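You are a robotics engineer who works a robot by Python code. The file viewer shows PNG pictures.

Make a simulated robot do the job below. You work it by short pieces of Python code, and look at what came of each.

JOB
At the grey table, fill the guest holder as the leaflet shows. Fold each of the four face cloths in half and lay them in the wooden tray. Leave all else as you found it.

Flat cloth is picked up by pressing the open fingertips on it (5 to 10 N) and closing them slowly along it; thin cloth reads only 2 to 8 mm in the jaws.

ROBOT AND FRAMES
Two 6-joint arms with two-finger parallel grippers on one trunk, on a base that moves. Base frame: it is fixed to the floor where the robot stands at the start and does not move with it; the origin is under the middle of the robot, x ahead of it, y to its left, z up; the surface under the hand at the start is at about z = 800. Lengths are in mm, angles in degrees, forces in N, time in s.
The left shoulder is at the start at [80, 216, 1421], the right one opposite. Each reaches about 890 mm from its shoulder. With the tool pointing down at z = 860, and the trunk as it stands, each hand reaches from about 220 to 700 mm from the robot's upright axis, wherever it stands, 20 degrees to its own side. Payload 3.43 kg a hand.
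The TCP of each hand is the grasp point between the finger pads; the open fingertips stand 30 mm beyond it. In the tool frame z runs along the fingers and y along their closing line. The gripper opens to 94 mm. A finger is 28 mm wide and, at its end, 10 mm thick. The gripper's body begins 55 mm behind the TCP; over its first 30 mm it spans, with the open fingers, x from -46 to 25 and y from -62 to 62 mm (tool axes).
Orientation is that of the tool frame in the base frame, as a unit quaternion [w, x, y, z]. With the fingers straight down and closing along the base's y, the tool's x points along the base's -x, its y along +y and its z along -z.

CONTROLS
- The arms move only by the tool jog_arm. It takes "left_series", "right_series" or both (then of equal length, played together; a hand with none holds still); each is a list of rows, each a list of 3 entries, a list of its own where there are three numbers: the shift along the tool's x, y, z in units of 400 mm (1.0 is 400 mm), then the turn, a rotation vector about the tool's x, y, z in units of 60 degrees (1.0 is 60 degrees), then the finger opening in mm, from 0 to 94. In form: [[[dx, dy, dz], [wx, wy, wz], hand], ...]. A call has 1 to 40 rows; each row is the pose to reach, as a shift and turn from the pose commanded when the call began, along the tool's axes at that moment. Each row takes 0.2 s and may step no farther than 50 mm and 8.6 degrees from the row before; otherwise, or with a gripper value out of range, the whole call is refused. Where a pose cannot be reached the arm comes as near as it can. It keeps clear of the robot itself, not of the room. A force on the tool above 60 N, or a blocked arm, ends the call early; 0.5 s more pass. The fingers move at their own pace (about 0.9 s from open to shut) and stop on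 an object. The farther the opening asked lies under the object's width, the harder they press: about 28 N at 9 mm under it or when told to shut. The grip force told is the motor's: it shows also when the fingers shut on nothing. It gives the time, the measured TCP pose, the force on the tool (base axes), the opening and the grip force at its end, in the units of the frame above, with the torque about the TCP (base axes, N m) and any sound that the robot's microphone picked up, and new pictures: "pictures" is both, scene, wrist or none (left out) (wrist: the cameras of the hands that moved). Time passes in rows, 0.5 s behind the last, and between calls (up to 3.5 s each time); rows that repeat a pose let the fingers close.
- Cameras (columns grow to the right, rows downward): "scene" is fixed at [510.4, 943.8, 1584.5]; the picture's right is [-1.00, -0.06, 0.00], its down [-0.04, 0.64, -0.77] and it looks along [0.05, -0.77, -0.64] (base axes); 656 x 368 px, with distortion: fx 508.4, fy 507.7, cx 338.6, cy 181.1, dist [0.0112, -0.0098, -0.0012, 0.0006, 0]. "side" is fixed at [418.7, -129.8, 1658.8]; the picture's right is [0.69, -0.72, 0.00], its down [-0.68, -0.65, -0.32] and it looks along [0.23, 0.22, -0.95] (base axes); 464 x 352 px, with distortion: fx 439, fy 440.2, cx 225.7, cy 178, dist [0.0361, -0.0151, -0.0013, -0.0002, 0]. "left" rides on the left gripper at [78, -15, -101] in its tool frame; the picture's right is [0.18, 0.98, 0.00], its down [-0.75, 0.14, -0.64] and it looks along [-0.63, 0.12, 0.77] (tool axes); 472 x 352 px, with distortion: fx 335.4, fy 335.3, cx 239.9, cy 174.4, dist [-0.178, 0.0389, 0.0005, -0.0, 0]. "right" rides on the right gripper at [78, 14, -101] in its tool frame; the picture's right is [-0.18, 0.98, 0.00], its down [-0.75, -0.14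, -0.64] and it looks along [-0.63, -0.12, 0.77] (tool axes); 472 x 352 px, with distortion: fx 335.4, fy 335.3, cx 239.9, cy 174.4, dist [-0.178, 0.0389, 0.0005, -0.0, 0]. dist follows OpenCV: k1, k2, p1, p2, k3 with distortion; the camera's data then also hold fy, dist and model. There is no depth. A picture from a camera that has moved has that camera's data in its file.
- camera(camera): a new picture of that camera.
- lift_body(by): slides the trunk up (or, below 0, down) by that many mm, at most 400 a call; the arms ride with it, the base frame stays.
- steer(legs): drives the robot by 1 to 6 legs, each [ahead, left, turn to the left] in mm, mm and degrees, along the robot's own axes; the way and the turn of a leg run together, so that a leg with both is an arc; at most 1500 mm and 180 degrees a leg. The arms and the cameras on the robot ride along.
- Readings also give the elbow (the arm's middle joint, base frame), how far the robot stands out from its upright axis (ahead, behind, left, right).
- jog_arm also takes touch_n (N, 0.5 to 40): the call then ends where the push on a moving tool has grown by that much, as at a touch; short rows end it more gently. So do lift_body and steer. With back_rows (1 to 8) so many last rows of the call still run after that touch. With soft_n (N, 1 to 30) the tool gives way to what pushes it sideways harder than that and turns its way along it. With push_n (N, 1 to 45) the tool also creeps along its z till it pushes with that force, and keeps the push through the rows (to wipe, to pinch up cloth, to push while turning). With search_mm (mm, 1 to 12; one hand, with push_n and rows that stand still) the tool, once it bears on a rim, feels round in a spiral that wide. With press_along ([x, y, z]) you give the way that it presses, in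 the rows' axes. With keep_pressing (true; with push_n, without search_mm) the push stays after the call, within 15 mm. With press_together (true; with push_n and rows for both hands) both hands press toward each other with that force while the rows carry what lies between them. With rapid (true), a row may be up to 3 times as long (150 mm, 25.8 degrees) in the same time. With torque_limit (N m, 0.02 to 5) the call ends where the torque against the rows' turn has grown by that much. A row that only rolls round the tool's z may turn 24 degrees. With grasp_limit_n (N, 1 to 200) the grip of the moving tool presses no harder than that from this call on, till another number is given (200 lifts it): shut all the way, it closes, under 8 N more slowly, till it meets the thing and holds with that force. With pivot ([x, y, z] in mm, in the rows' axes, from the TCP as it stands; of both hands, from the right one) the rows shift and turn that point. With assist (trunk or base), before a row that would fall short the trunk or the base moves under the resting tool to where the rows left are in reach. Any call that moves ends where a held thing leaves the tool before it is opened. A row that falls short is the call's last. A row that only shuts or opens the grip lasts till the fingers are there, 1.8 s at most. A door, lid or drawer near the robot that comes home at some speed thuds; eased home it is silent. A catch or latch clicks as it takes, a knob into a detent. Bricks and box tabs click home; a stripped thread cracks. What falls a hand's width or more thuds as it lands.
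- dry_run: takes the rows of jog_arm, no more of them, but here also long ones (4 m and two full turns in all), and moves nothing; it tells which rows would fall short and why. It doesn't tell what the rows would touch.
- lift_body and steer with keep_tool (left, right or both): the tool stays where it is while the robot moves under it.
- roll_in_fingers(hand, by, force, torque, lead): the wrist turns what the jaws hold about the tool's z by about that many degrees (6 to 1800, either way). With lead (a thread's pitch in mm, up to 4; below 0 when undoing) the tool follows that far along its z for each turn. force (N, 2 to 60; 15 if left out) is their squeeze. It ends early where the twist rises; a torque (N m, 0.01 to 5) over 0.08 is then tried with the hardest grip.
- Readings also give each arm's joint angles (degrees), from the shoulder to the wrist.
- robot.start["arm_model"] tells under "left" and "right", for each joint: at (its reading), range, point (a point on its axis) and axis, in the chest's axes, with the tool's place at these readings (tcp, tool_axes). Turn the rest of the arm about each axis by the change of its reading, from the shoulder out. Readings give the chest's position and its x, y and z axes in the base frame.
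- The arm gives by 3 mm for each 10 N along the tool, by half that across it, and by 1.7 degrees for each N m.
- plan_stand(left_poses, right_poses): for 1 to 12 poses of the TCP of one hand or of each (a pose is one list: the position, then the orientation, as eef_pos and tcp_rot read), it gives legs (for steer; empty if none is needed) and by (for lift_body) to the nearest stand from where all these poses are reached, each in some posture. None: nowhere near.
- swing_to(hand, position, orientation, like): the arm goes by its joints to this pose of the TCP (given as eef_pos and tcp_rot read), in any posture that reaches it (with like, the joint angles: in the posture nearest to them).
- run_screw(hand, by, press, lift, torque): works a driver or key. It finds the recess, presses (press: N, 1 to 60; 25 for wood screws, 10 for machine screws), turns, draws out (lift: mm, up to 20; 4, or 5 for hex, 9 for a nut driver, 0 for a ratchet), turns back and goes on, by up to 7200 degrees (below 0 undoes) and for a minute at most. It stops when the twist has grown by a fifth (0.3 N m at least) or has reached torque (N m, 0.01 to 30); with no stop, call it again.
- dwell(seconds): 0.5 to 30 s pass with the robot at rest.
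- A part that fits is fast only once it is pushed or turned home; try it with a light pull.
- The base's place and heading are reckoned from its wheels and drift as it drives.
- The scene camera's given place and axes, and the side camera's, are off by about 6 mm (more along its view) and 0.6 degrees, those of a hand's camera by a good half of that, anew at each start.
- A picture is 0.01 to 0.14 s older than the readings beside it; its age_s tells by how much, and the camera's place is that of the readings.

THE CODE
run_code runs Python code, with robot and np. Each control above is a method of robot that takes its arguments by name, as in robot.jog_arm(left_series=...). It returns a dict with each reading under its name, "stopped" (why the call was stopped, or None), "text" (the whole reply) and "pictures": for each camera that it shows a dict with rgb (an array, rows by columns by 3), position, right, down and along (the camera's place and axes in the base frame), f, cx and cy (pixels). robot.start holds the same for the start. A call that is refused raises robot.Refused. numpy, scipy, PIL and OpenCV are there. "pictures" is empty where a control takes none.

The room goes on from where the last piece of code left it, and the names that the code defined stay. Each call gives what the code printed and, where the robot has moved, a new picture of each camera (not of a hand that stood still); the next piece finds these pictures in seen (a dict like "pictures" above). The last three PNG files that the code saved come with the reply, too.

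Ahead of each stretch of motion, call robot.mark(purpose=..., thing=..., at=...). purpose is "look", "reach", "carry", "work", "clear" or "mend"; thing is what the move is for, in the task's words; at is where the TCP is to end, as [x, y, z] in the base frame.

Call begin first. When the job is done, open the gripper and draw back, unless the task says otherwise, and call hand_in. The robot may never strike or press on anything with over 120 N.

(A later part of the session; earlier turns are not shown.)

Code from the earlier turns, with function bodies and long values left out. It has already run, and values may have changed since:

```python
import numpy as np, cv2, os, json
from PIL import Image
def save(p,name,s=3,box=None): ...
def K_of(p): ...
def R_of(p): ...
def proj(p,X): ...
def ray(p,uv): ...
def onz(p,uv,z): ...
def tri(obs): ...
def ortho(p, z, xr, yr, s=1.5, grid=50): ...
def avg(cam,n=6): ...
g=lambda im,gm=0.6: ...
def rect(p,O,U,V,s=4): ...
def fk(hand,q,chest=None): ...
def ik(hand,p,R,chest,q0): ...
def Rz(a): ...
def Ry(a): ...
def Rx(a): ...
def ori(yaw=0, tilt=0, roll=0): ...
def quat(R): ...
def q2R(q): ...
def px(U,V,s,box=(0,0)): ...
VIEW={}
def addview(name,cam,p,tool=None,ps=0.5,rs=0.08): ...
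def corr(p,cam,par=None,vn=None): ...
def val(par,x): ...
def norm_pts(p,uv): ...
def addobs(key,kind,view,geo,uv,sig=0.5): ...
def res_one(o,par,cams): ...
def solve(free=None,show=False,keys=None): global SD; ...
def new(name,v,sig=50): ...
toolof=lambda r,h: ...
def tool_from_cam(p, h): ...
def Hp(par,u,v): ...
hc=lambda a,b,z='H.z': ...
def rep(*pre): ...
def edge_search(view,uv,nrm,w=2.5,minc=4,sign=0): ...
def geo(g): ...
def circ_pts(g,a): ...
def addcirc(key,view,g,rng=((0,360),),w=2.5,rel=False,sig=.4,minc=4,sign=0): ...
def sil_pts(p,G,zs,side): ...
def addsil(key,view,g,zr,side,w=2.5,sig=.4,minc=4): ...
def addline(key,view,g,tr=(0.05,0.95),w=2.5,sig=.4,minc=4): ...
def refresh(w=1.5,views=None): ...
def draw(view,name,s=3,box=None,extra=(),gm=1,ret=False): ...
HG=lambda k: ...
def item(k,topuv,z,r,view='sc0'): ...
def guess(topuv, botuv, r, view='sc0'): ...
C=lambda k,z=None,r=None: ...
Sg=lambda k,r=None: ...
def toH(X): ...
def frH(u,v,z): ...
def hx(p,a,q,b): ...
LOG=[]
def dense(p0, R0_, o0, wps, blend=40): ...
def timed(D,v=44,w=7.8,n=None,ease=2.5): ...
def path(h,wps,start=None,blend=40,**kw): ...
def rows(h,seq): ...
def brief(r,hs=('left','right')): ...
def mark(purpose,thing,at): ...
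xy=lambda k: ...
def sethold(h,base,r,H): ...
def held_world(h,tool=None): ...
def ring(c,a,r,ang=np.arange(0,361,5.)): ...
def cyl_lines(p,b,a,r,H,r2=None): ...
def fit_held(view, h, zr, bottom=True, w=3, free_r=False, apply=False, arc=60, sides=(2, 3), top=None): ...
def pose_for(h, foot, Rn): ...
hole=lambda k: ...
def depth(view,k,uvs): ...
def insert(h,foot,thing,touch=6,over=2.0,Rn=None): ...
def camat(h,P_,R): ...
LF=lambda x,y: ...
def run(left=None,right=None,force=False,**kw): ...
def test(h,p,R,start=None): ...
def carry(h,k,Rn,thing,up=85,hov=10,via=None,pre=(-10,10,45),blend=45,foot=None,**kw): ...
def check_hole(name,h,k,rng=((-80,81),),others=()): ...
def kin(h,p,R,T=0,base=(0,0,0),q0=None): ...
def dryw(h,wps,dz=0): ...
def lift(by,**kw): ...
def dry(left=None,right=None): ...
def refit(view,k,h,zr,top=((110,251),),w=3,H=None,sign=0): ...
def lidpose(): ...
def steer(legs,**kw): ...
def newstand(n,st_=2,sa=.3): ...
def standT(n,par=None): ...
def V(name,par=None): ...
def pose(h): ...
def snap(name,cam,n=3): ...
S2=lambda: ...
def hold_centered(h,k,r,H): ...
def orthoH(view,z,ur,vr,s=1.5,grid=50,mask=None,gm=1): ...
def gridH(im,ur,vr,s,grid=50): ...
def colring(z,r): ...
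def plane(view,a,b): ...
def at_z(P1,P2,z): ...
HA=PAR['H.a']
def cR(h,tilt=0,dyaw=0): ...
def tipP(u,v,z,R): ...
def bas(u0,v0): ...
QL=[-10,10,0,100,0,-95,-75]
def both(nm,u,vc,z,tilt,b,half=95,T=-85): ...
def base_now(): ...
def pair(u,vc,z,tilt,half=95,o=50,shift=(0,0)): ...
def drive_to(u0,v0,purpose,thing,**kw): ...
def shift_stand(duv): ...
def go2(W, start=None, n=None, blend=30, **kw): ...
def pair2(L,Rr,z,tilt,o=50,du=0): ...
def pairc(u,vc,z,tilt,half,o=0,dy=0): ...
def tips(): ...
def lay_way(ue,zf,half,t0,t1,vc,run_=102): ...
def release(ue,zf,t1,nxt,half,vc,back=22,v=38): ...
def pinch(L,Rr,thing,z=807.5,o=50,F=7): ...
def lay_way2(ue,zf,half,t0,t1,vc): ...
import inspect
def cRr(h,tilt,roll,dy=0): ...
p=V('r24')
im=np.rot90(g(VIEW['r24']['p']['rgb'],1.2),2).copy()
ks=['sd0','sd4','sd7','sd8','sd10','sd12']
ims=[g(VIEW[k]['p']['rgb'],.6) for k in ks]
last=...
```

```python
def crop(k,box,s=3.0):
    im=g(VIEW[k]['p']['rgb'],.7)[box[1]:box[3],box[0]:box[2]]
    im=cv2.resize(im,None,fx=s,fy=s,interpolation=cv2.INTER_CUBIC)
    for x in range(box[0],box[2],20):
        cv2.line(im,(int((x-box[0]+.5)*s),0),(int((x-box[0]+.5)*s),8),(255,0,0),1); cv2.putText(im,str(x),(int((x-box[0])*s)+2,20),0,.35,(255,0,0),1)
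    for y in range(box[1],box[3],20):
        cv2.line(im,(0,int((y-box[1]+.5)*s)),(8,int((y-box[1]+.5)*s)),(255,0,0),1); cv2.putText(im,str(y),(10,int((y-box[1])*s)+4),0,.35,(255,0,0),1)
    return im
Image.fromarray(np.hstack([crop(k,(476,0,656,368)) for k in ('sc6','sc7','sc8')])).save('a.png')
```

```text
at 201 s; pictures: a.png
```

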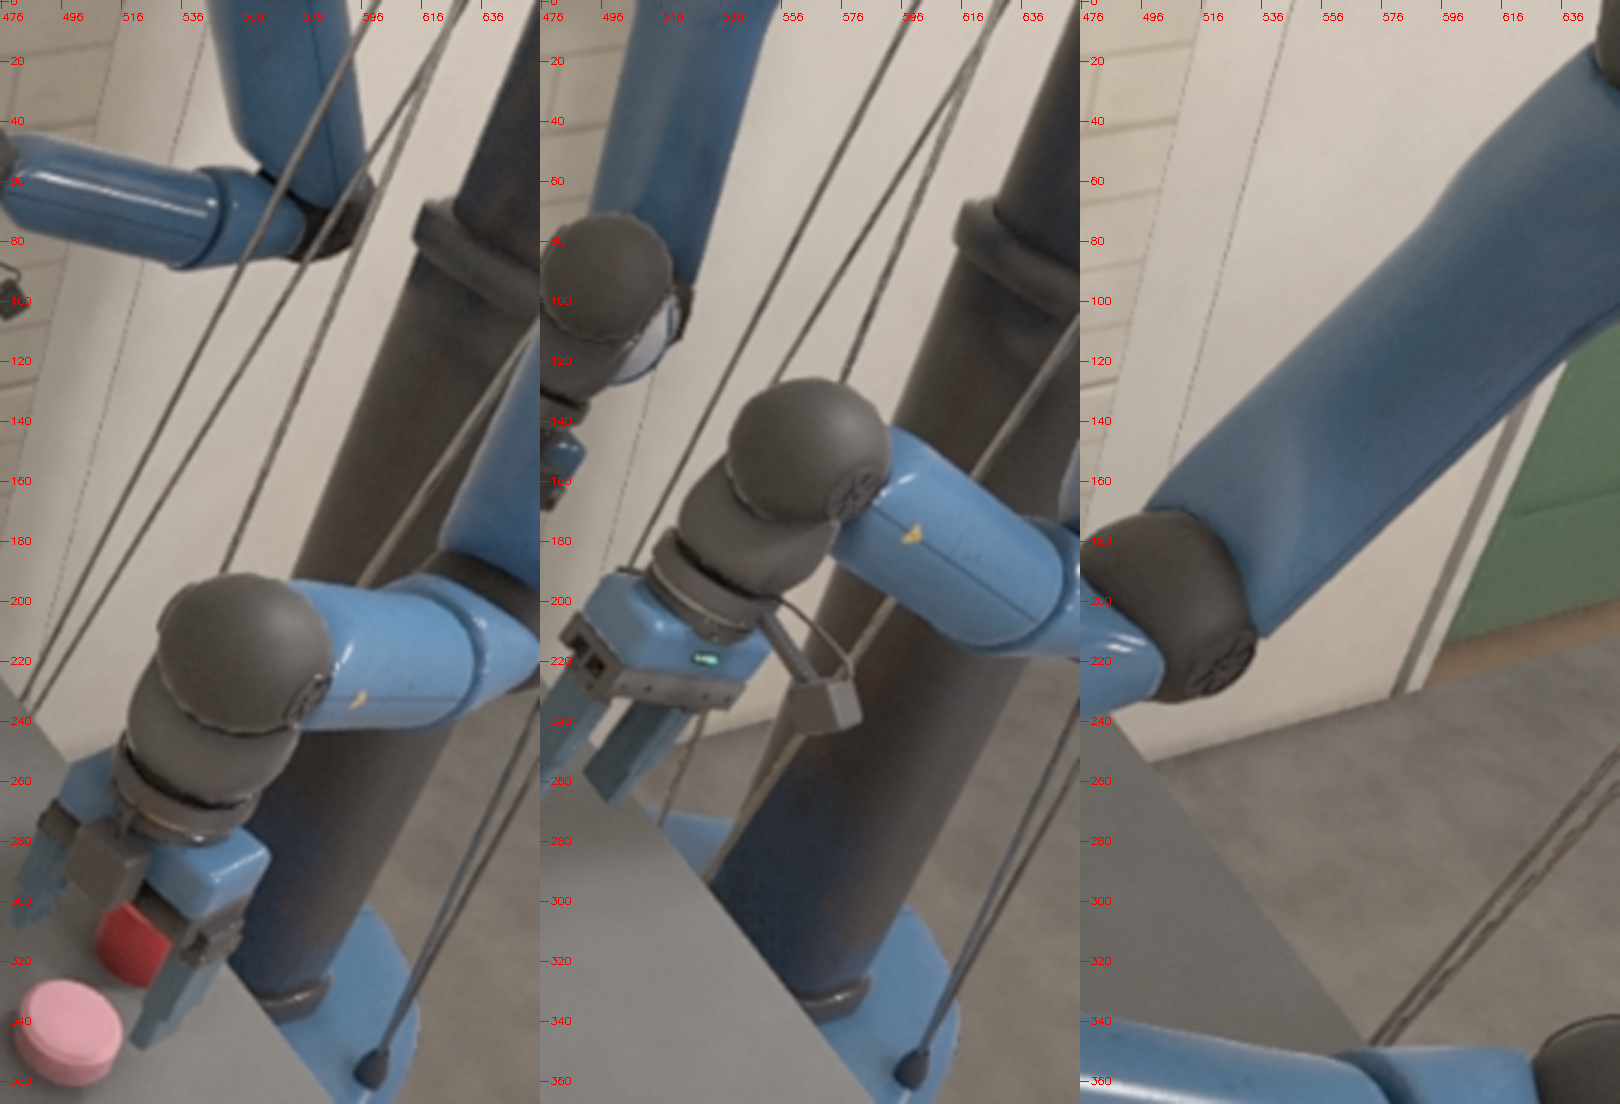

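```python
p6=V('sc6'); p8=V('sc8')
for z in (150,200,250,300,350,400):
    print(z,[onz(p6,q,z)[:2].round() for q in [(452,295),(480,369),(600,360)]], 'sc8',(Rz(-20.3)@(onz(p8,(560,363),z)-[-92.9,406.7,0]))[:2].round())
def plane(p,a,b):
    A=onz(p,a,0);B_=onz(p,b,0);c=np.array(p['position']); n=np.cross(A-c,B_-c); n/=np.linalg.norm(n); return n,n@c
P6={'1':plane(p6,(599,0),(483,233)),'2':plane(p6,(630,0),(487,237)),'3':plane(p6,(625,0),(550,190)),'4':plane(p6,(656,107),(595,195))}
P8={'a':plane(p8,(656,249),(572,348)),'b':plane(p8,(656,262),(576,348))}
Rb=Rz(20.5); tb=np.array([-92.9,406.7,0])
for k,(n,d) in P6.items():
    for k2,(n2,d2) in P8.items():
        n2r=Rb.T@n2; d2r=d2-n2@tb
        print(k,k2,[np.linalg.solve(np.array([n,n2r,[0,0,1]]),[d,d2r,z])[:2].round() for z in (300,780,1100)])
```

```text
150 [array([ 161., -202.]), array([109.,  78.]), array([-271.,   26.])] sc8 [-173. -323.]
200 [array([ 173., -162.]), array([123., 108.]), array([-244.,   58.])] sc8 [-141. -302.]
250 [array([ 185., -122.]), array([137., 138.]), array([-217.,   90.])] sc8 [-109. -280.]
300 [array([197., -83.]), array([151., 168.]), array([-190.,  122.])] sc8 [ -76. -259.]
350 [array([210., -43.]), array([165., 199.]), array([-162.,  154.])] sc8 [ -44. -237.]
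400 [array([222.,  -3.]), array([179., 229.]), array([-135.,  186.])] sc8 [ -12. -216.]
1 a [array([ 163., -150.]), array([ 105., -113.]), array([ 67., -88.])]
1 b [array([ 160., -155.]), array([ 111., -102.]), array([ 78., -67.])]
2 a [array([ 156., -153.]), array([  61., -133.]), array([  -3., -120.])]
2 b [array([ 153., -158.]), array([  69., -120.]), array([ 13., -94.])]
3 a [array([ -63., -253.]), array([ -37., -178.]), array([ -21., -128.])]
3 b [array([ -59., -247.]), array([ -28., -160.]), array([  -7., -102.])]
4 a [array([-202., -317.]), array([-265., -283.]), array([-307., -260.])]
4 b [array([-190., -302.]), array([-239., -248.]), array([-272., -213.])]
at 201 s; pictures: none, as the robot has not moved
```

```python
mark('reach','orange face cloth',frH(95,1212,935))
r=steer([[3,163,7.6]])
print(base_now(),tips())
snap('l48','left');snap('r25','right')
Image.fromarray(np.hstack([orthoH(k,805,(-60,320),(960,1360),1.8,25) for k in ('l48','r25')])).save('a.png')
```

```text
t 202.4 stopped: None chest [-227.9, 753.9, 1335.7] base [-222.9, 747.4, 27.6]
  left [256.6, 1186.4, 933.7] [0.034, 0.543, 0.838, 0.043] F [0.3, -3.1, 0.6] T [0.51, 0.07, 0.17] w 49.9 g 0.1 q [-5.6, 32.0, 0.0, 81.1, 0.1, -106.8, -87.8]
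  right [266.8, 973.5, 954.2] [-0.242, 0.786, -0.546, -0.157] F [1.4, 1.7, -0.5] T [-0.14, -0.16, 0.07] w 49.1 g 0.0 q [-11.7, 13.7, 0.0, 107.3, 25.0, -96.6, -62.7]
(array([-524.8,  980.4]), np.float64(6.750538376807608)) (array([  53.6, 1118.4]), np.float64(98.7902829229677), np.float64(-18.655033961392064), [np.float64(903.9), np.float64(929.2)])
at 202 s; pictures: scene, right, left, side, a.png
```

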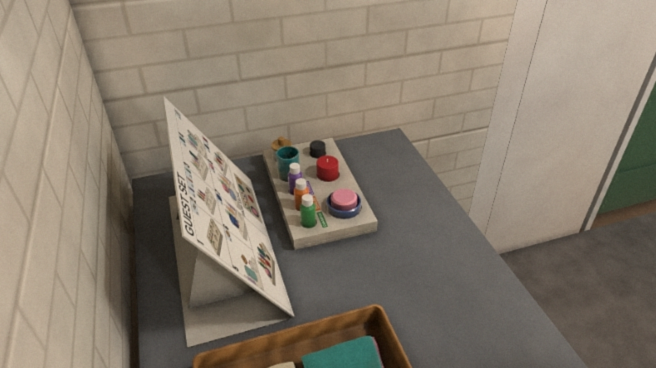

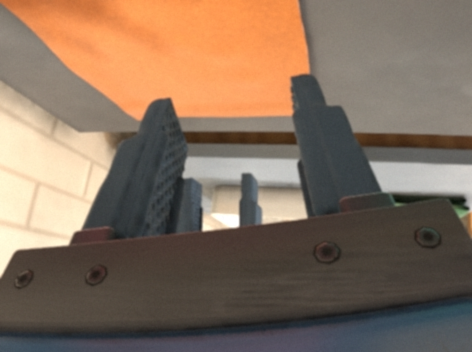

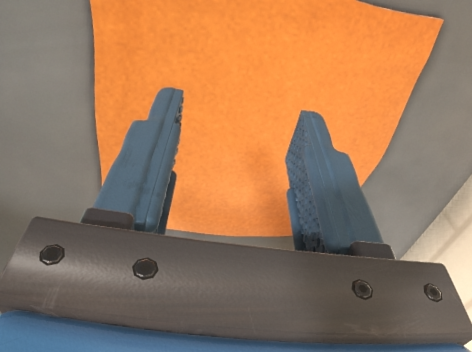

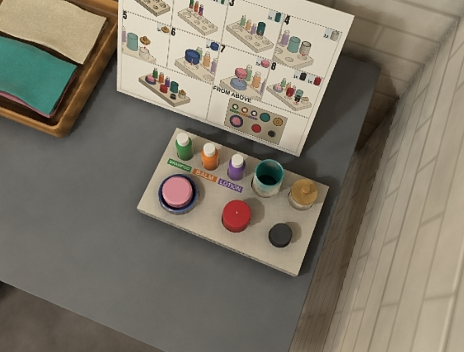

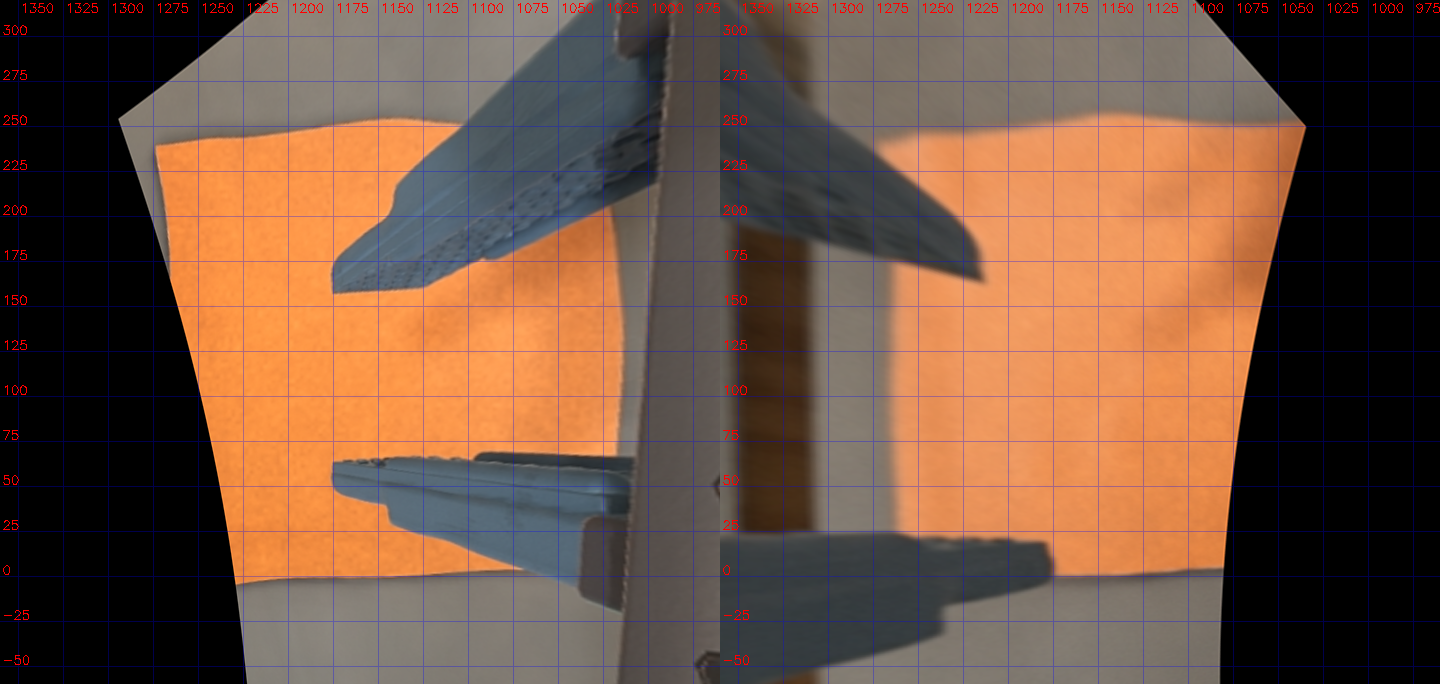

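```python
(bu,bv),ba=base_now(); B=tuple(frH(bu,bv,0)[:2])+(HA+ba,)
L,Rr=(119,1233),(127.5,1046)
for h,w in zip(('left','right'),pair2(L,Rr,801,0,50)): print(h,kin(h,w[0],w[1],-85,B,QL))
W=pair2(L,Rr,885,0,50)
sl,sr=go2([W],v=36,w=7)
mark('reach','orange face cloth',W[0][0]); r=run(sl,sr)
snap('l49','left');snap('r26','right')
Image.fromarray(np.hstack([orthoH(k,805,(-40,290),(980,1310),2.2,25) for k in ('l49','r26')])).save('a.png')
```

```text
left ([-4, 44, 0, 41, 0, -85, -90], 0.0, [357, 197, 1100])
right ([-20, 53, 0, 24, 0, -77, -66], 0.0, [372, -112, 1145])
t 204.2 stopped: None chest [-224.8, 748.3, 1335.7] base [-222.9, 747.3, 27.6]
  left [285.6, 1214.9, 915.8] [-0.001, 0.548, 0.836, 0.004] F [1.0, -3.6, 1.2] T [0.62, 0.12, 0.19] w 49.9 g 0.0 q [-3.8, 42.1, 0.0, 59.8, -0.3, -101.6, -90.3]
  right [360.5, 1043.6, 914.7] [-0.002, 0.835, -0.55, -0.004] F [-0.1, 1.4, -0.4] T [-0.19, 0.07, -0.02] w 49.1 g 0.1 q [-19.6, 47.2, 0.0, 50.0, 0.5, -97.0, -66.0]
   ["left joints allow a turn about the tool's z of: [80.0, -260.0]", "right joints allow a turn about the tool's z of: [230.0, -100.0]"]
  err left [ 1.7 -4.2  0.8] [ 0.45 -0.16  0.06] rows 7
  err right [ 2.1 -3.8 -0.3] [ 0.44  0.26 -0.2 ] rows 7
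at 204 s; pictures: scene, right, left, side, a.png
```

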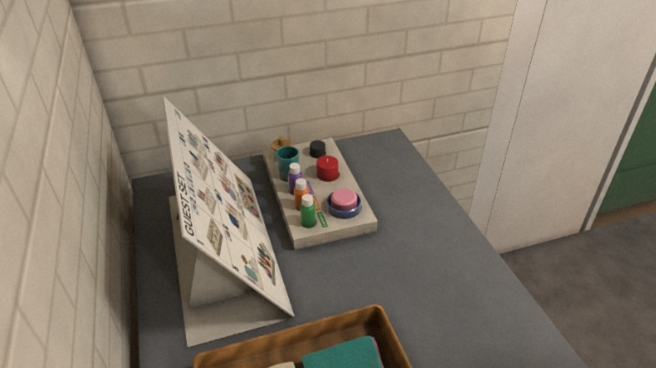

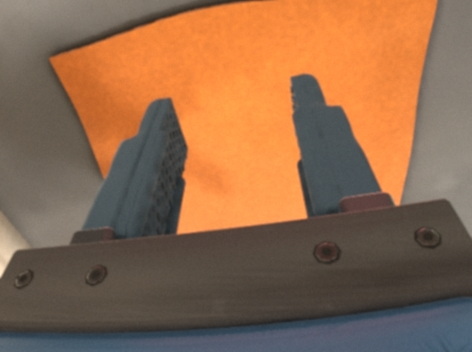

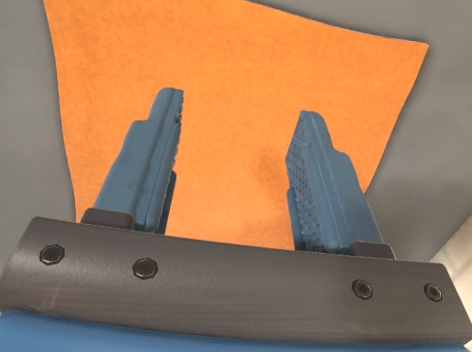

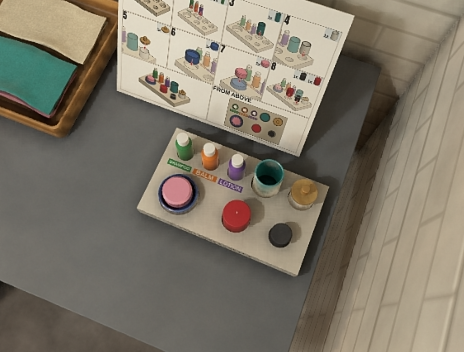

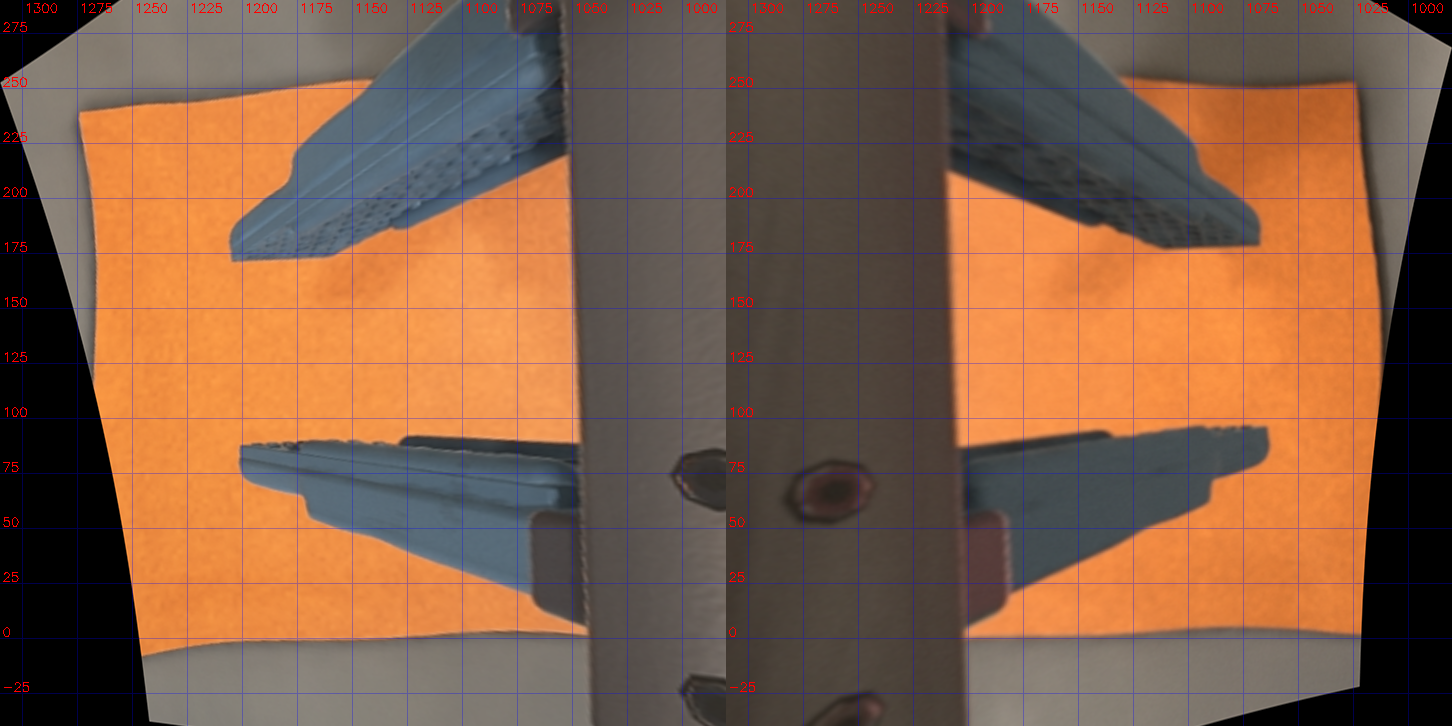

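```python
L,Rr=(118.5,1234),(127.5,1045)
W=pair2(L,Rr,807.5,0,50); W0=pair2(L,Rr,807.5+18,0,50)
sl,sr=go2([W0,W],v=22,blend=10)
mark('reach','orange face cloth',W[0][0]); run(sl,sr)
os_=[50]*4+[44,38,32,26,20,14]
S=[[pose(h)+(x,) for x in os_] for h in ('left','right')]
mark('work','orange face cloth',W[0][0]-[0,0,4]); r=run(*S,push_n=7)
print(tips())
snap('l50','left');snap('r27','right')
save(np.hstack([VIEW['l50']['p']['rgb'],VIEW['r27']['p']['rgb']]),'c.png',1.6)
```

```text
t 205.9 stopped: None chest [-224.6, 748.2, 1335.7] base [-222.8, 747.3, 27.6]
  left [283.5, 1220.3, 837.7] [0.001, 0.548, 0.837, -0.002] F [1.6, -0.1, -0.8] T [0.06, 0.22, 0.1] w 49.9 g 0.1 q [-3.1, 43.2, 0.0, 43.7, 0.1, -87.0, -90.9]
  right [358.8, 1045.8, 837.3] [-0.001, 0.837, -0.548, 0.001] F [-0.3, 0.7, -2.4] T [-0.13, -0.06, -0.08] w 49.1 g 0.0 q [-20.0, 51.4, 0.0, 27.7, -0.1, -79.0, -65.9]
   ["left joints allow a turn about the tool's z of: [80.0, -260.0]", "right joints allow a turn about the tool's z of: [230.0, -100.0]"]
  err left [0.5 0.4 0.2] [-0.25  0.03 -0.  ] rows 6
  err right [ 0.1 -0.7 -0.2] [ 0.03 -0.16 -0.  ] rows 6
t 209.2 stopped: None chest [-226.6, 746.7, 1335.7] base [-222.9, 747.3, 27.6]
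  left [283.6, 1219.9, 833.8] [-0.002, 0.549, 0.836, -0.001] F [0.4, 1.0, 6.8] T [0.04, 0.24, 0.0] w 14.5 g 3.3 q [-3.2, 44.1, 0.0, 41.0, -0.1, -85.4, -90.9]
  right [359.2, 1046.7, 834.2] [-0.002, 0.836, -0.548, 0.002] F [-1.4, 0.8, 8.0] T [-0.36, -0.2, -0.05] w 14.7 g 4.2 q [-20.1, 54.1, 0.0, 21.4, -0.2, -75.3, -65.8]
   ["left joints allow a turn about the tool's z of: [80.0, -260.0]", "right joints allow a turn about the tool's z of: [230.0, -100.0]"]
  err left [ 0.1 -0.4 -3.9] [ 0.28  0.22 -0.16] rows 10
  err right [ 0.4  0.9 -3.1] [ 0.03 -0.16 -0.06] rows 10
(array([ 123.55, 1139.45]), np.float64(94.56439604840719), np.float64(2.818532882195511), [np.float64(803.8), np.float64(804.2)])
at 209 s; pictures: scene, right, left, side, c.png
```

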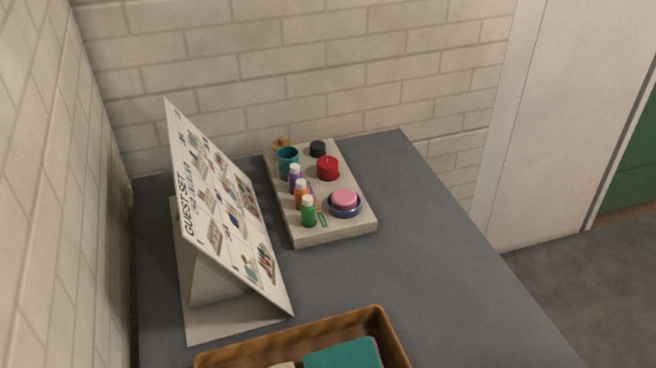

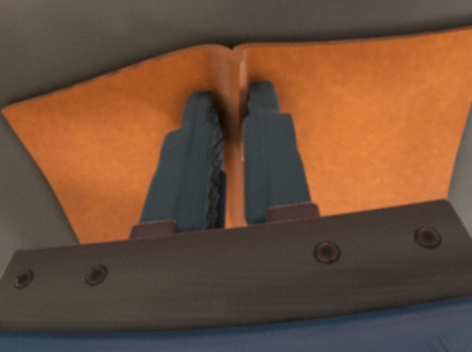

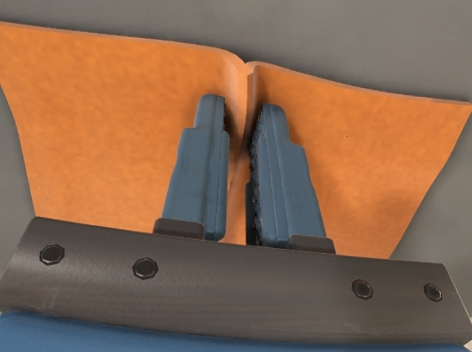

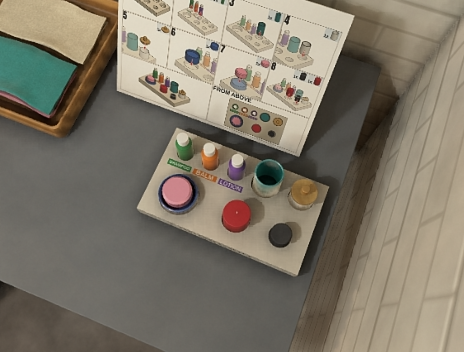

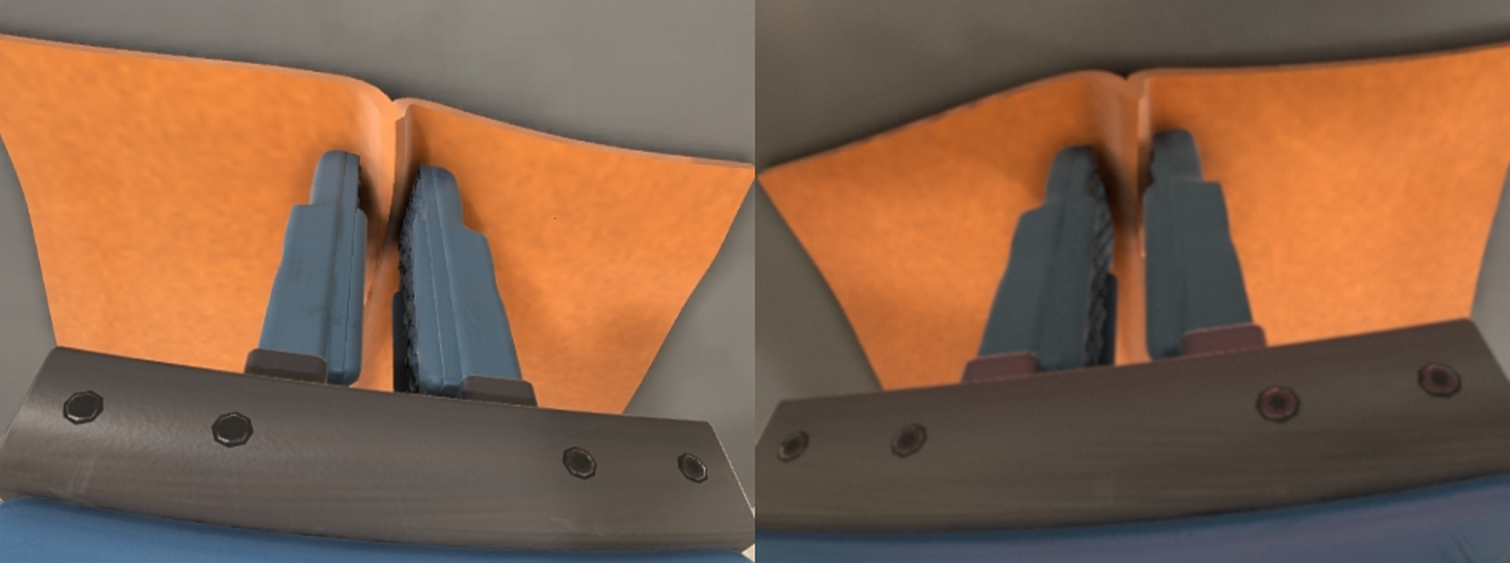

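```python
S=[[pose(h)+(0,)] for h in ('left','right')]
mark('work','orange face cloth',pose('left')[0]); r=run(*S)
print(tips())
```

```text
t 214.3 stopped: None chest [-226.5, 746.7, 1335.7] base [-222.8, 747.3, 27.6]
  left [283.4, 1219.9, 833.9] [0.002, 0.549, 0.836, -0.001] F [2.5, 0.7, 6.2] T [-0.01, 0.18, -0.01] w 7.0 g 5.7 q [-3.0, 43.9, 0.0, 41.6, 0.4, -85.5, -91.2]
  right [358.6, 1046.4, 834.1] [-0.003, 0.836, -0.549, 0.003] F [-2.4, 0.5, 8.3] T [-0.22, -0.09, -0.07] w 7.5 g 5.7 q [-20.1, 53.2, 0.0, 23.4, -0.2, -76.2, -65.7]
   ["left joints allow a turn about the tool's z of: [80.0, -260.0]", "right joints allow a turn about the tool's z of: [230.0, -100.0]"]
  err left [-0.2  0.   0.1] [-0.25 -0.38  0.  ] rows 1
  err right [-0.6 -0.3 -0.1] [ 0.03 -0.16 -0.1 ] rows 1
(array([ 123.25, 1139.35]), np.float64(94.55011898458926), np.float64(2.6369575516596284), [np.float64(803.9), np.float64(804.1)])
at 214 s; pictures: scene, right, left, side
```

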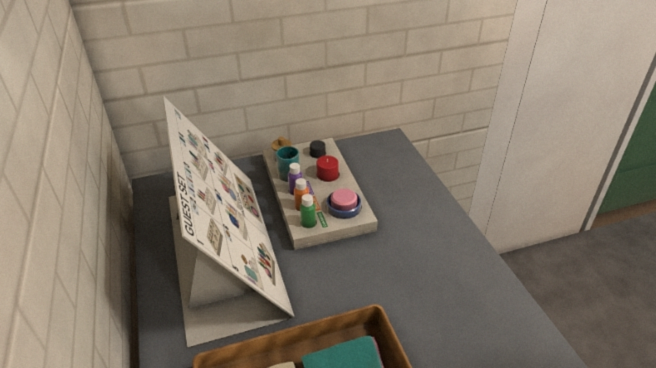

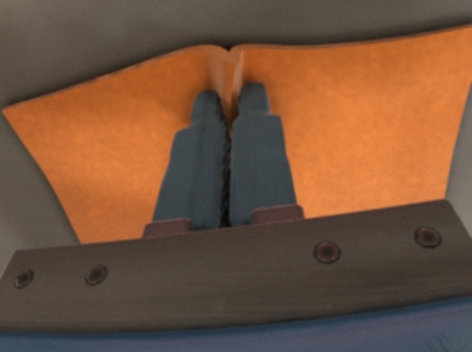

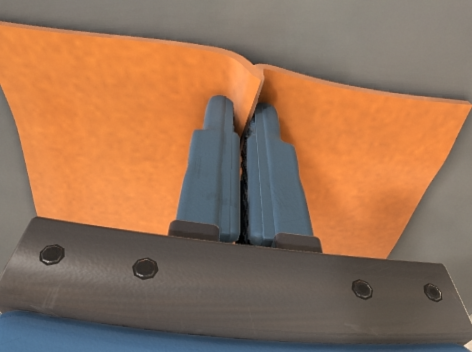

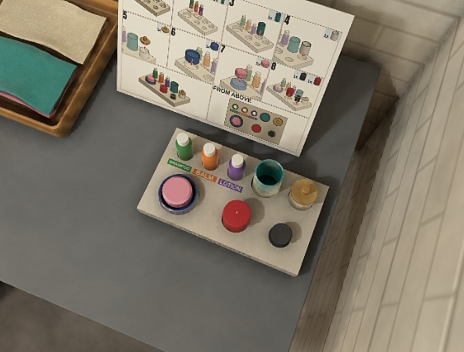

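```python
r=robot.camera(camera='left'); print({k:r.get(k) for k in ('t','left_width','left_grip_force','right_width','right_grip_force')}); print(r['text'][:600])
for r in LOG:
    if r['t']>100: print(r['t'],r.get('left_width'),r.get('left_grip_force'),r.get('right_width'),r.get('right_grip_force'),r.get('left_eef_pos',[0,0,0])[2],r.get('left_contact_force'))
```

```text
{'t': None, 'left_width': None, 'left_grip_force': None, 'right_width': None, 'right_grip_force': None}
taken
100.3 75.5 0.0 71.5 0.0 916.6 [0.5, -0.1, 0.8]
102.4 50.6 28.2 71.5 0.0 866.3 [0.3, -0.5, -0.9]
106.0 50.6 27.4 71.5 0.0 906.4 [-0.7, -1.7, -0.3]
107.7 50.6 28.4 71.5 0.2 876.2 [-0.2, -1.5, 3.9]
113.1 48.8 0.1 50.2 0.1 952.9 [-0.6, -1.3, -0.9]
116.0 48.8 0.1 50.2 0.1 953.6 [-2.2, 0.6, -1.4]
117.5 48.8 0.0 50.2 0.1 891.7 [-1.1, -2.0, 0.6]
118.9 48.8 0.0 50.2 0.1 837.9 [0.5, -1.3, 0.0]
122.4 4.8 27.8 5.1 19.3 833.8 [-0.7, -1.7, 6.3]
127.8 4.4 28.0 4.6 18.2 976.6 [-0.4, -3.1, 0.6]
131.9 4.4 27.7 4.8 18.3 848.1 [-0.7, -2.2, -0.3]
135.0 51.0 0.0 50.8 0.1 926.5 [1.0, -2.1, -0.6]
137.2 51.0 0.1 50.8 0.0 926.7 [0.7, -1.1, -0.1]
139.8 51.0 0.0 50.8 0.0 838.3 [0.7, -2.2, 0.1]
149.2 5.1 19.8 8.8 4.4 833.9 [0.0, -2.1, 7.0]
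149.5 5.1 18.7 8.8 4.8 833.9 [0.0, -2.1, 7.0]
152.0 5.1 19.0 4.6 28.4 833.8 [-1.5, -2.5, 8.6]
156.6 4.8 18.5 4.4 27.6 973.4 [-0.9, -1.2, 2.1]
161.2 4.8 18.2 4.4 28.0 851.2 [2.8, -1.7, -1.1]
166.5 49.5 0.1 49.5 0.1 894.4 [2.4, -1.1, 1.5]
167.8 49.5 0.0 49.5 0.1 837.2 [1.4, -0.5, -0.6]
176.4 7.3 6.0 7.0 5.8 833.8 [0.8, 0.6, 7.1]
179.1 4.6 27.7 4.6 27.9 835.2 [0.1, -0.3, -0.7]
185.0 4.4 28.1 4.6 27.9 981.1 [-1.7, 1.1, 0.1]
189.1 4.4 27.9 4.4 28.1 859.5 [1.4, 0.5, -0.6]
192.1 4.4 28.4 4.4 27.8 972.8 [-2.9, -3.2, 0.0]
196.4 4.4 28.2 4.4 28.0 859.0 [-0.1, -0.1, -1.1]
198.6 33.9 0.0 34.5 0.0 932.9 [-1.0, 0.3, -2.5]
201.1 49.9 0.0 49.1 0.1 934.6 [-0.6, -2.5, 1.0]
202.4 49.9 0.1 49.1 0.0 933.7 [0.3, -3.1, 0.6]
204.2 49.9 0.0 49.1 0.1 915.8 [1.0, -3.6, 1.2]
205.9 49.9 0.1 49.1 0.0 837.7 [1.6, -0.1, -0.8]
209.2 14.5 3.3 14.7 4.2 833.8 [0.4, 1.0, 6.8]
214.3 7.0 5.7 7.5 5.7 833.9 [2.5, 0.7, 6.2]
at 214 s; pictures: none, as the robot has not moved
```

```python
S=[[(pose(h)[0]+[0,0,dz],pose(h)[1],0) for dz in (1.5,1.5)] for h in ('left','right')]
mark('work','orange face cloth',pose('left')[0]+[0,0,1.5]); r=run(*S)
print(tips())
```

```text
t 214.8 stopped: None chest [-226.2, 747.1, 1335.7] base [-222.9, 747.3, 27.6]
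  left [283.4, 1219.9, 834.1] [0.003, 0.549, 0.836, -0.002] F [2.7, 1.0, 4.6] T [-0.05, 0.21, 0.01] w 7.0 g 4.6 q [-3.1, 43.8, 0.0, 41.8, 0.4, -85.7, -91.2]
  right [358.6, 1046.4, 834.2] [-0.002, 0.836, -0.549, 0.003] F [-3.5, 0.5, 7.3] T [-0.17, -0.08, -0.07] w 7.5 g 6.0 q [-20.1, 53.0, 0.0, 23.8, -0.2, -76.5, -65.7]
   ["left joints allow a turn about the tool's z of: [80.0, -260.0]", "right joints allow a turn about the tool's z of: [230.0, -100.0]"]
  err left [ 0.   0.  -1.3] [-0.16 -0.03 -0.  ] rows 2
  err right [ 0.   0.  -1.4] [-0.1   0.06 -0.  ] rows 2
(array([ 123.25, 1139.3 ]), np.float64(94.50017195751548), np.float64(2.6383522722589365), [np.float64(804.1), np.float64(804.2)])
at 215 s; pictures: scene, side
```

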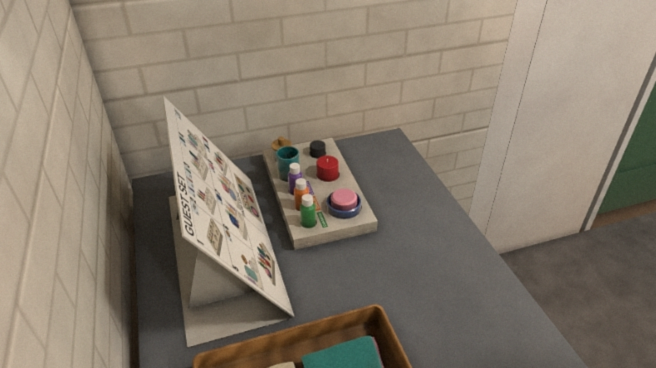

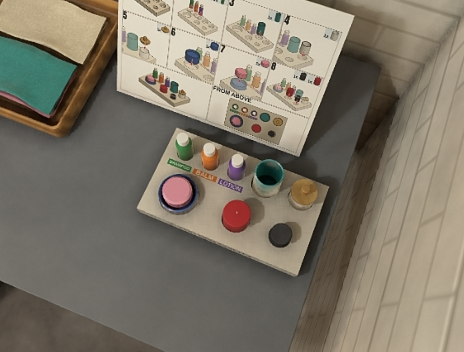

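```python
S=[[pose(h)+(o,) for o in (12,0)] for h in ('left','right')]
mark('mend','orange face cloth',pose('left')[0]); r=run(*S)
print(tips())
```

```text
t 218.1 stopped: None chest [-224.8, 748.0, 1335.7] base [-222.9, 747.3, 27.6]
  left [284.3, 1220.1, 835.2] [0.002, 0.549, 0.836, -0.002] F [1.2, 1.1, -0.2] T [-0.11, 0.27, 0.08] w 4.6 g 28.2 q [-3.1, 43.6, 0.0, 42.5, 0.3, -86.2, -91.1]
  right [359.3, 1047.1, 835.6] [0.0, 0.836, -0.548, 0.002] F [-1.5, 0.1, 0.6] T [-0.06, -0.17, -0.11] w 4.6 g 27.8 q [-20.1, 52.8, 0.0, 24.6, -0.2, -77.3, -65.7]
   ["left joints allow a turn about the tool's z of: [80.0, -260.0]", "right joints allow a turn about the tool's z of: [230.0, -100.0]"]
  err left [0.9 0.2 1.1] [ 0.06  0.1  -0.  ] rows 2
  err right [0.7 0.7 1.4] [-0.13  0.22  0.1 ] rows 2
(array([ 124.05, 1139.45]), np.float64(94.25043766476628), np.float64(2.6453480487347316), [np.float64(805.2), np.float64(805.6)])
at 218 s; pictures: scene, side
```

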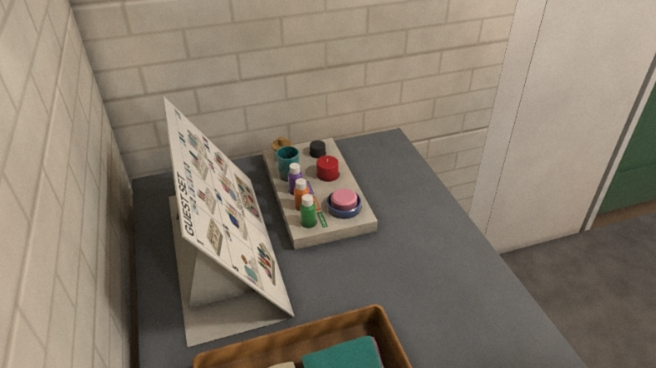

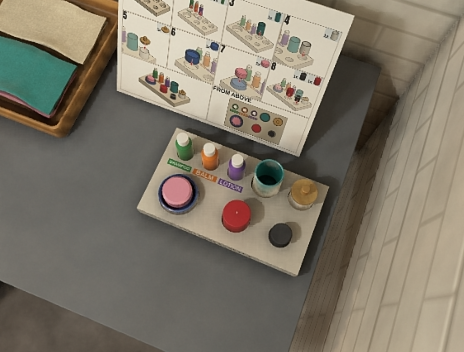

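```python
ps=V('sc11'); pd=V('sd17')
X=onz(ps,(292.5,316),803); print('leaflet lower-left',toH(X)); X=onz(pd,(117,91),803); print('   by side',toH(X))
X=onz(pd,(300,156),803); print('leaflet lower-right',toH(X))
for z in (1000,1030,1060,1090,1120): print(z,'top-left',toH(onz(ps,(183,235),z)).round(),'top-right',toH(onz(ps,(165,96.5),z)).round(),toH(onz(pd,(354.5,16),z)).round())
for v0 in (605,575):
    B=bas(-520,v0); print(v0)
    for nm,u,z,t in [('carry',235,982,30),('carry',250,982,32),('start',283,938,30),('start',283,938,34),('mid',222,901,25),('mid',192,871,22),('end',165,830,20),('end',165,830,15)]:
        both(f' {nm} {u} {z} {t}',u,545.5,z,t,B)
```

```text
leaflet lower-left [135.7 328.3]
   by side [132.7 329.4]
leaflet lower-right [143.5 -92.5]
1000 top-left [291. 264.] top-right [ 294. -200.] [348. -89.]
1030 top-left [288. 296.] top-right [ 291. -144.] [321. -88.]
1060 top-left [286. 328.] top-right [288. -89.] [295. -88.]
1090 top-left [283. 360.] top-right [285. -33.] [268. -87.]
1120 top-left [280. 392.] top-right [282.  22.] [241. -87.]
605
 carry 235 982 30 ([-18, 44, 0, 68, -9, -83, -73], 0.0, [344, 130, 1101]) ([-6, 40, 0, 76, -3, -86, -84], 0.0, [338, -187, 1080])
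 carry 250 982 32 ([-18, 45, 0, 65, -9, -80, -73], 0.0, [349, 130, 1107]) ([-6, 41, 0, 74, -3, -82, -84], 0.0, [342, -187, 1085])
 start 283 938 30 ([-17, 53, 0, 42, -9, -67, -72], 0.0, [379, 127, 1149]) ([-6, 47, 0, 54, -3, -71, -84], 0.0, [368, -187, 1116])
 start 283 938 34 ([-17, 49, 0, 48, -10, -65, -71], 0.0, [366, 129, 1128]) ([-6, 44, 0, 59, -4, -69, -84], 0.0, [355, -187, 1099])
 mid 222 901 25 ([-18, 42, 0, 58, -8, -76, -72], 0.0, [339, 133, 1094]) ([-6, 37, 0, 67, -3, -80, -84], 0.0, [328, -189, 1071])
 mid 192 871 22 ([-18, 38, 0, 61, -7, -78, -72], 0.0, [321, 136, 1075]) ([-6, 33, 0, 70, -2, -81, -84], 0.0, [308, -190, 1053])
 end 165 830 20 ([-19, 34, 0, 61, -7, -76, -71], 0.0, [302, 139, 1058]) ([-7, 29, 0, 70, -2, -79, -83], 0.0, [287, -192, 1038])
 end 165 830 15 ([-18, 38, 0, 55, -5, -79, -71], 0.0, [321, 136, 1075]) ([-6, 33, 0, 65, -2, -83, -84], 0.0, [307, -190, 1052])
575
 carry 235 982 30 ([-15, 42, 0, 71, -7, -84, -76], 0.0, [342, 145, 1093]) ([-9, 40, 0, 75, -5, -86, -82], 0.0, [339, -173, 1083])
 carry 250 982 32 ([-15, 44, 0, 68, -8, -81, -76], 0.0, [347, 145, 1099]) ([-9, 41, 0, 72, -5, -82, -82], 0.0, [344, -173, 1088])
 start 283 938 30 ([-14, 51, 0, 47, -7, -69, -75], 0.0, [375, 142, 1136]) ([-9, 48, 0, 53, -5, -71, -81], 0.0, [370, -172, 1120])
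 start 283 938 34 ([-14, 47, 0, 52, -9, -67, -75], 0.0, [362, 144, 1117]) ([-9, 45, 0, 57, -5, -68, -81], 0.0, [357, -173, 1104])
 mid 222 901 25 ([-15, 41, 0, 61, -6, -78, -75], 0.0, [335, 148, 1085]) ([-9, 38, 0, 66, -4, -79, -81], 0.0, [330, -175, 1074])
 mid 192 871 22 ([-15, 37, 0, 64, -6, -79, -75], 0.0, [317, 150, 1067]) ([-9, 34, 0, 68, -4, -81, -81], 0.0, [310, -177, 1057])
 end 165 830 20 ([-16, 33, 0, 64, -6, -77, -74], 0.0, [297, 153, 1051]) ([-10, 30, 0, 68, -3, -79, -80], 0.0, [290, -179, 1041])
 end 165 830 15 ([-15, 36, 0, 58, -4, -80, -74], 0.0, [316, 150, 1067]) ([-9, 34, 0, 63, -2, -82, -80], 0.0, [309, -177, 1055])
at 218 s; pictures: none, as the robot has not moved
```

```python
(uc,vc),half,dy,_=tips(); (bu,bv),ba=base_now(); print(bu,bv,ba)
c=np.array([bu,bv])+(Rz(ba)@[752,-44.5,0])[:2]; print(c)
W=[pairc(uc,vc,870,5,half,0,dy),pairc(uc+5,vc-3,960,18,half,0,dy+1),pairc(c[0],c[1],983,24,half,0,ba)]
sl,sr=go2(W,v=26,w=6,blend=35)
mark('work','orange face cloth',sl[-1][0]); r=run(sl,sr)
print(tips())
snap('l51','left');snap('r28','right')
save(np.hstack([VIEW['l51']['p']['rgb'],VIEW['r28']['p']['rgb']]),'c.png',1.6)
```

```text
-524.0 973.8 6.7454605760282185
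[ 228.02139306 1017.93699562]
t 221.5 stopped: None chest [-224.6, 748.3, 1335.7] base [-222.9, 747.3, 27.6]
  left [407.3, 1134.9, 1004.8] [0.104, 0.507, 0.837, 0.175] F [-0.4, -4.1, -1.3] T [0.45, -0.14, 0.06] w 4.4 g 28.5 q [-16.1, 47.0, 0.0, 63.6, -6.5, -87.9, -75.1]
  right [495.0, 967.4, 1005.2] [-0.177, 0.838, -0.505, 0.107] F [0.6, 1.2, -1.3] T [-0.33, 0.07, -0.07] w 4.4 g 28.3 q [-7.5, 43.5, 0.0, 70.5, -3.0, -90.2, -83.3]
   ["left joints allow a turn about the tool's z of: [90.0, -240.0]", "right joints allow a turn about the tool's z of: [250.0, -80.0]"]
  err left [-0.5  0.1 -5.6] [-0.06  0.53  0.04] rows 14
  err right [-0.1 -0.4 -5.2] [-0.09  0.1   0.25] rows 14
(array([ 227.55, 1018.  ]), np.float64(94.57152055455177), np.float64(6.831945863875467), [np.float64(977.3), np.float64(977.8)])
at 222 s; pictures: scene, right, left, side, c.png
```

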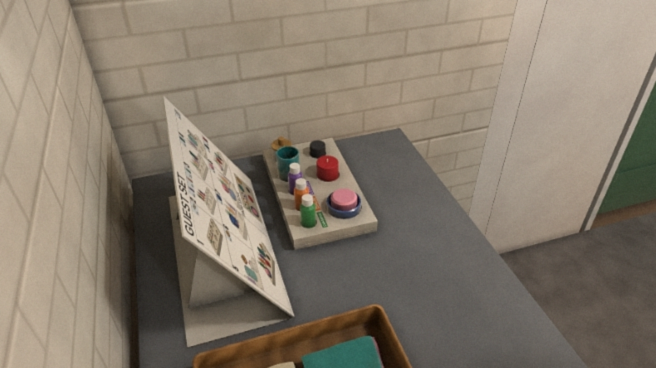

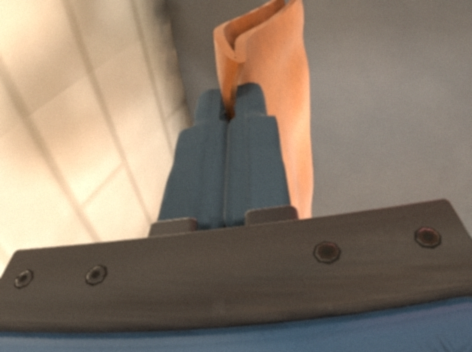

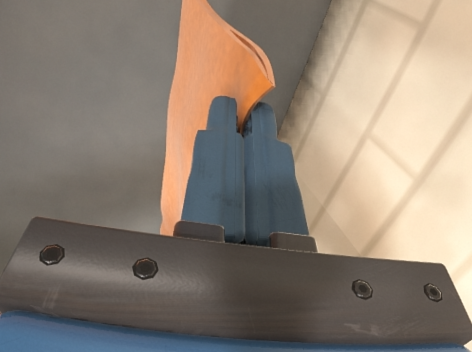

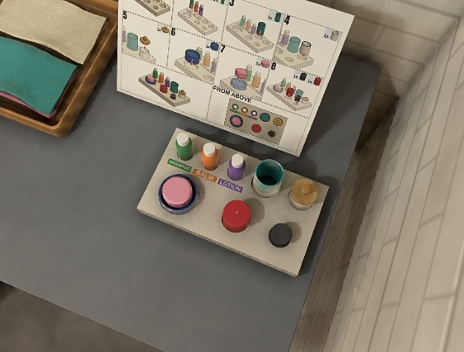

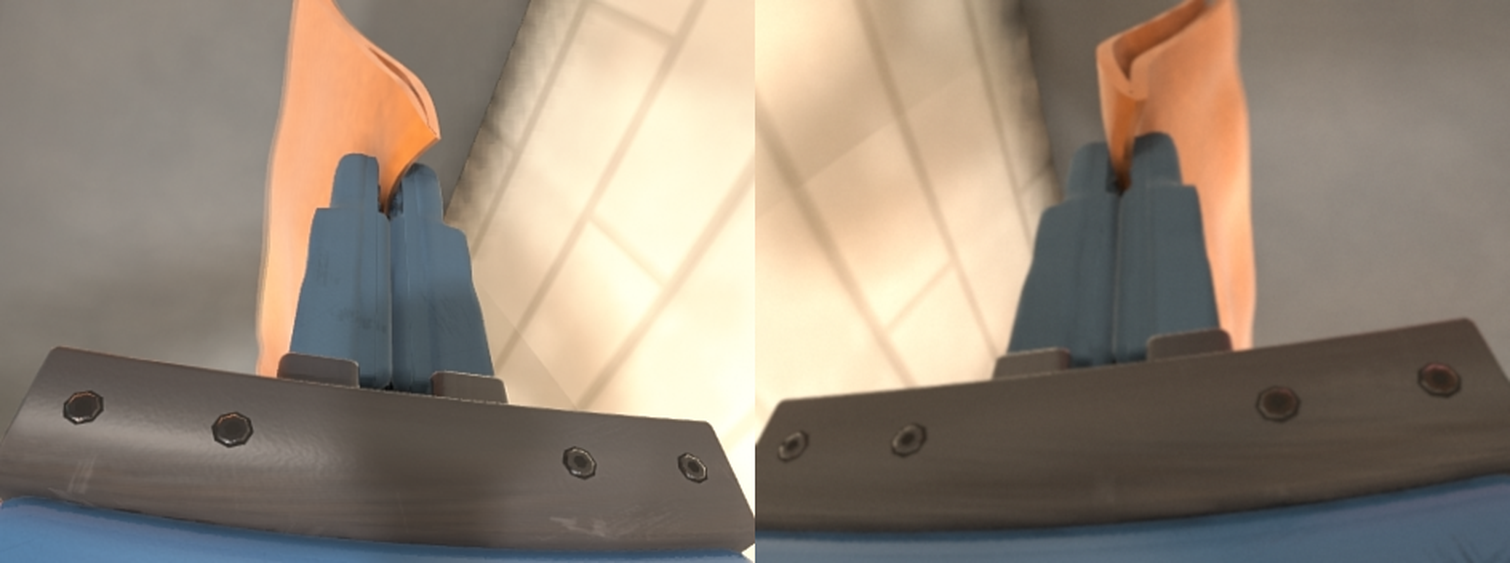

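```python
mark('carry','orange face cloth',frH(220,640,1005))
r=steer([[-22,-390,-6.8]])
print(base_now(),tips())
snap('l52','left');snap('r29','right');snap('sd19','side');snap('sc12','scene')
save(np.hstack([VIEW['l52']['p']['rgb'],VIEW['r29']['p']['rgb']]),'c.png',1.6)
save(VIEW['sd19']['p']['rgb'],'b.png',5,(0,0,160,150))
Image.fromarray(np.hstack([orthoH(k,847,(-50,400),(340,760),1.7,25) for k in ('l52','r29')])).save('a.png')
```

```text
t 225.2 stopped: None chest [-88.7, 389.2, 1335.7] base [-86.2, 388.5, 20.8]
  left [584.1, 698.8, 1004.8] [0.116, 0.554, 0.806, 0.172] F [-1.7, -2.9, -1.1] T [0.25, -0.24, 0.13] w 4.4 g 27.8 q [-16.1, 46.8, 0.0, 64.0, -6.6, -87.7, -74.8]
  right [651.4, 522.6, 1004.9] [-0.171, 0.807, -0.553, 0.117] F [0.8, 2.1, 0.5] T [-0.41, 0.2, -0.18] w 4.4 g 28.6 q [-7.6, 43.4, 0.0, 70.5, -3.0, -90.2, -83.4]
(array([-524.5,  590. ]), np.float64(0.00470008596583682)) (array([226.65, 545.65]), np.float64(94.35001324854173), np.float64(0.030363420322981033), [np.float64(977.4), np.float64(977.5)])
at 225 s; pictures: scene, right, left, side, c.png, b.png, a.png
```

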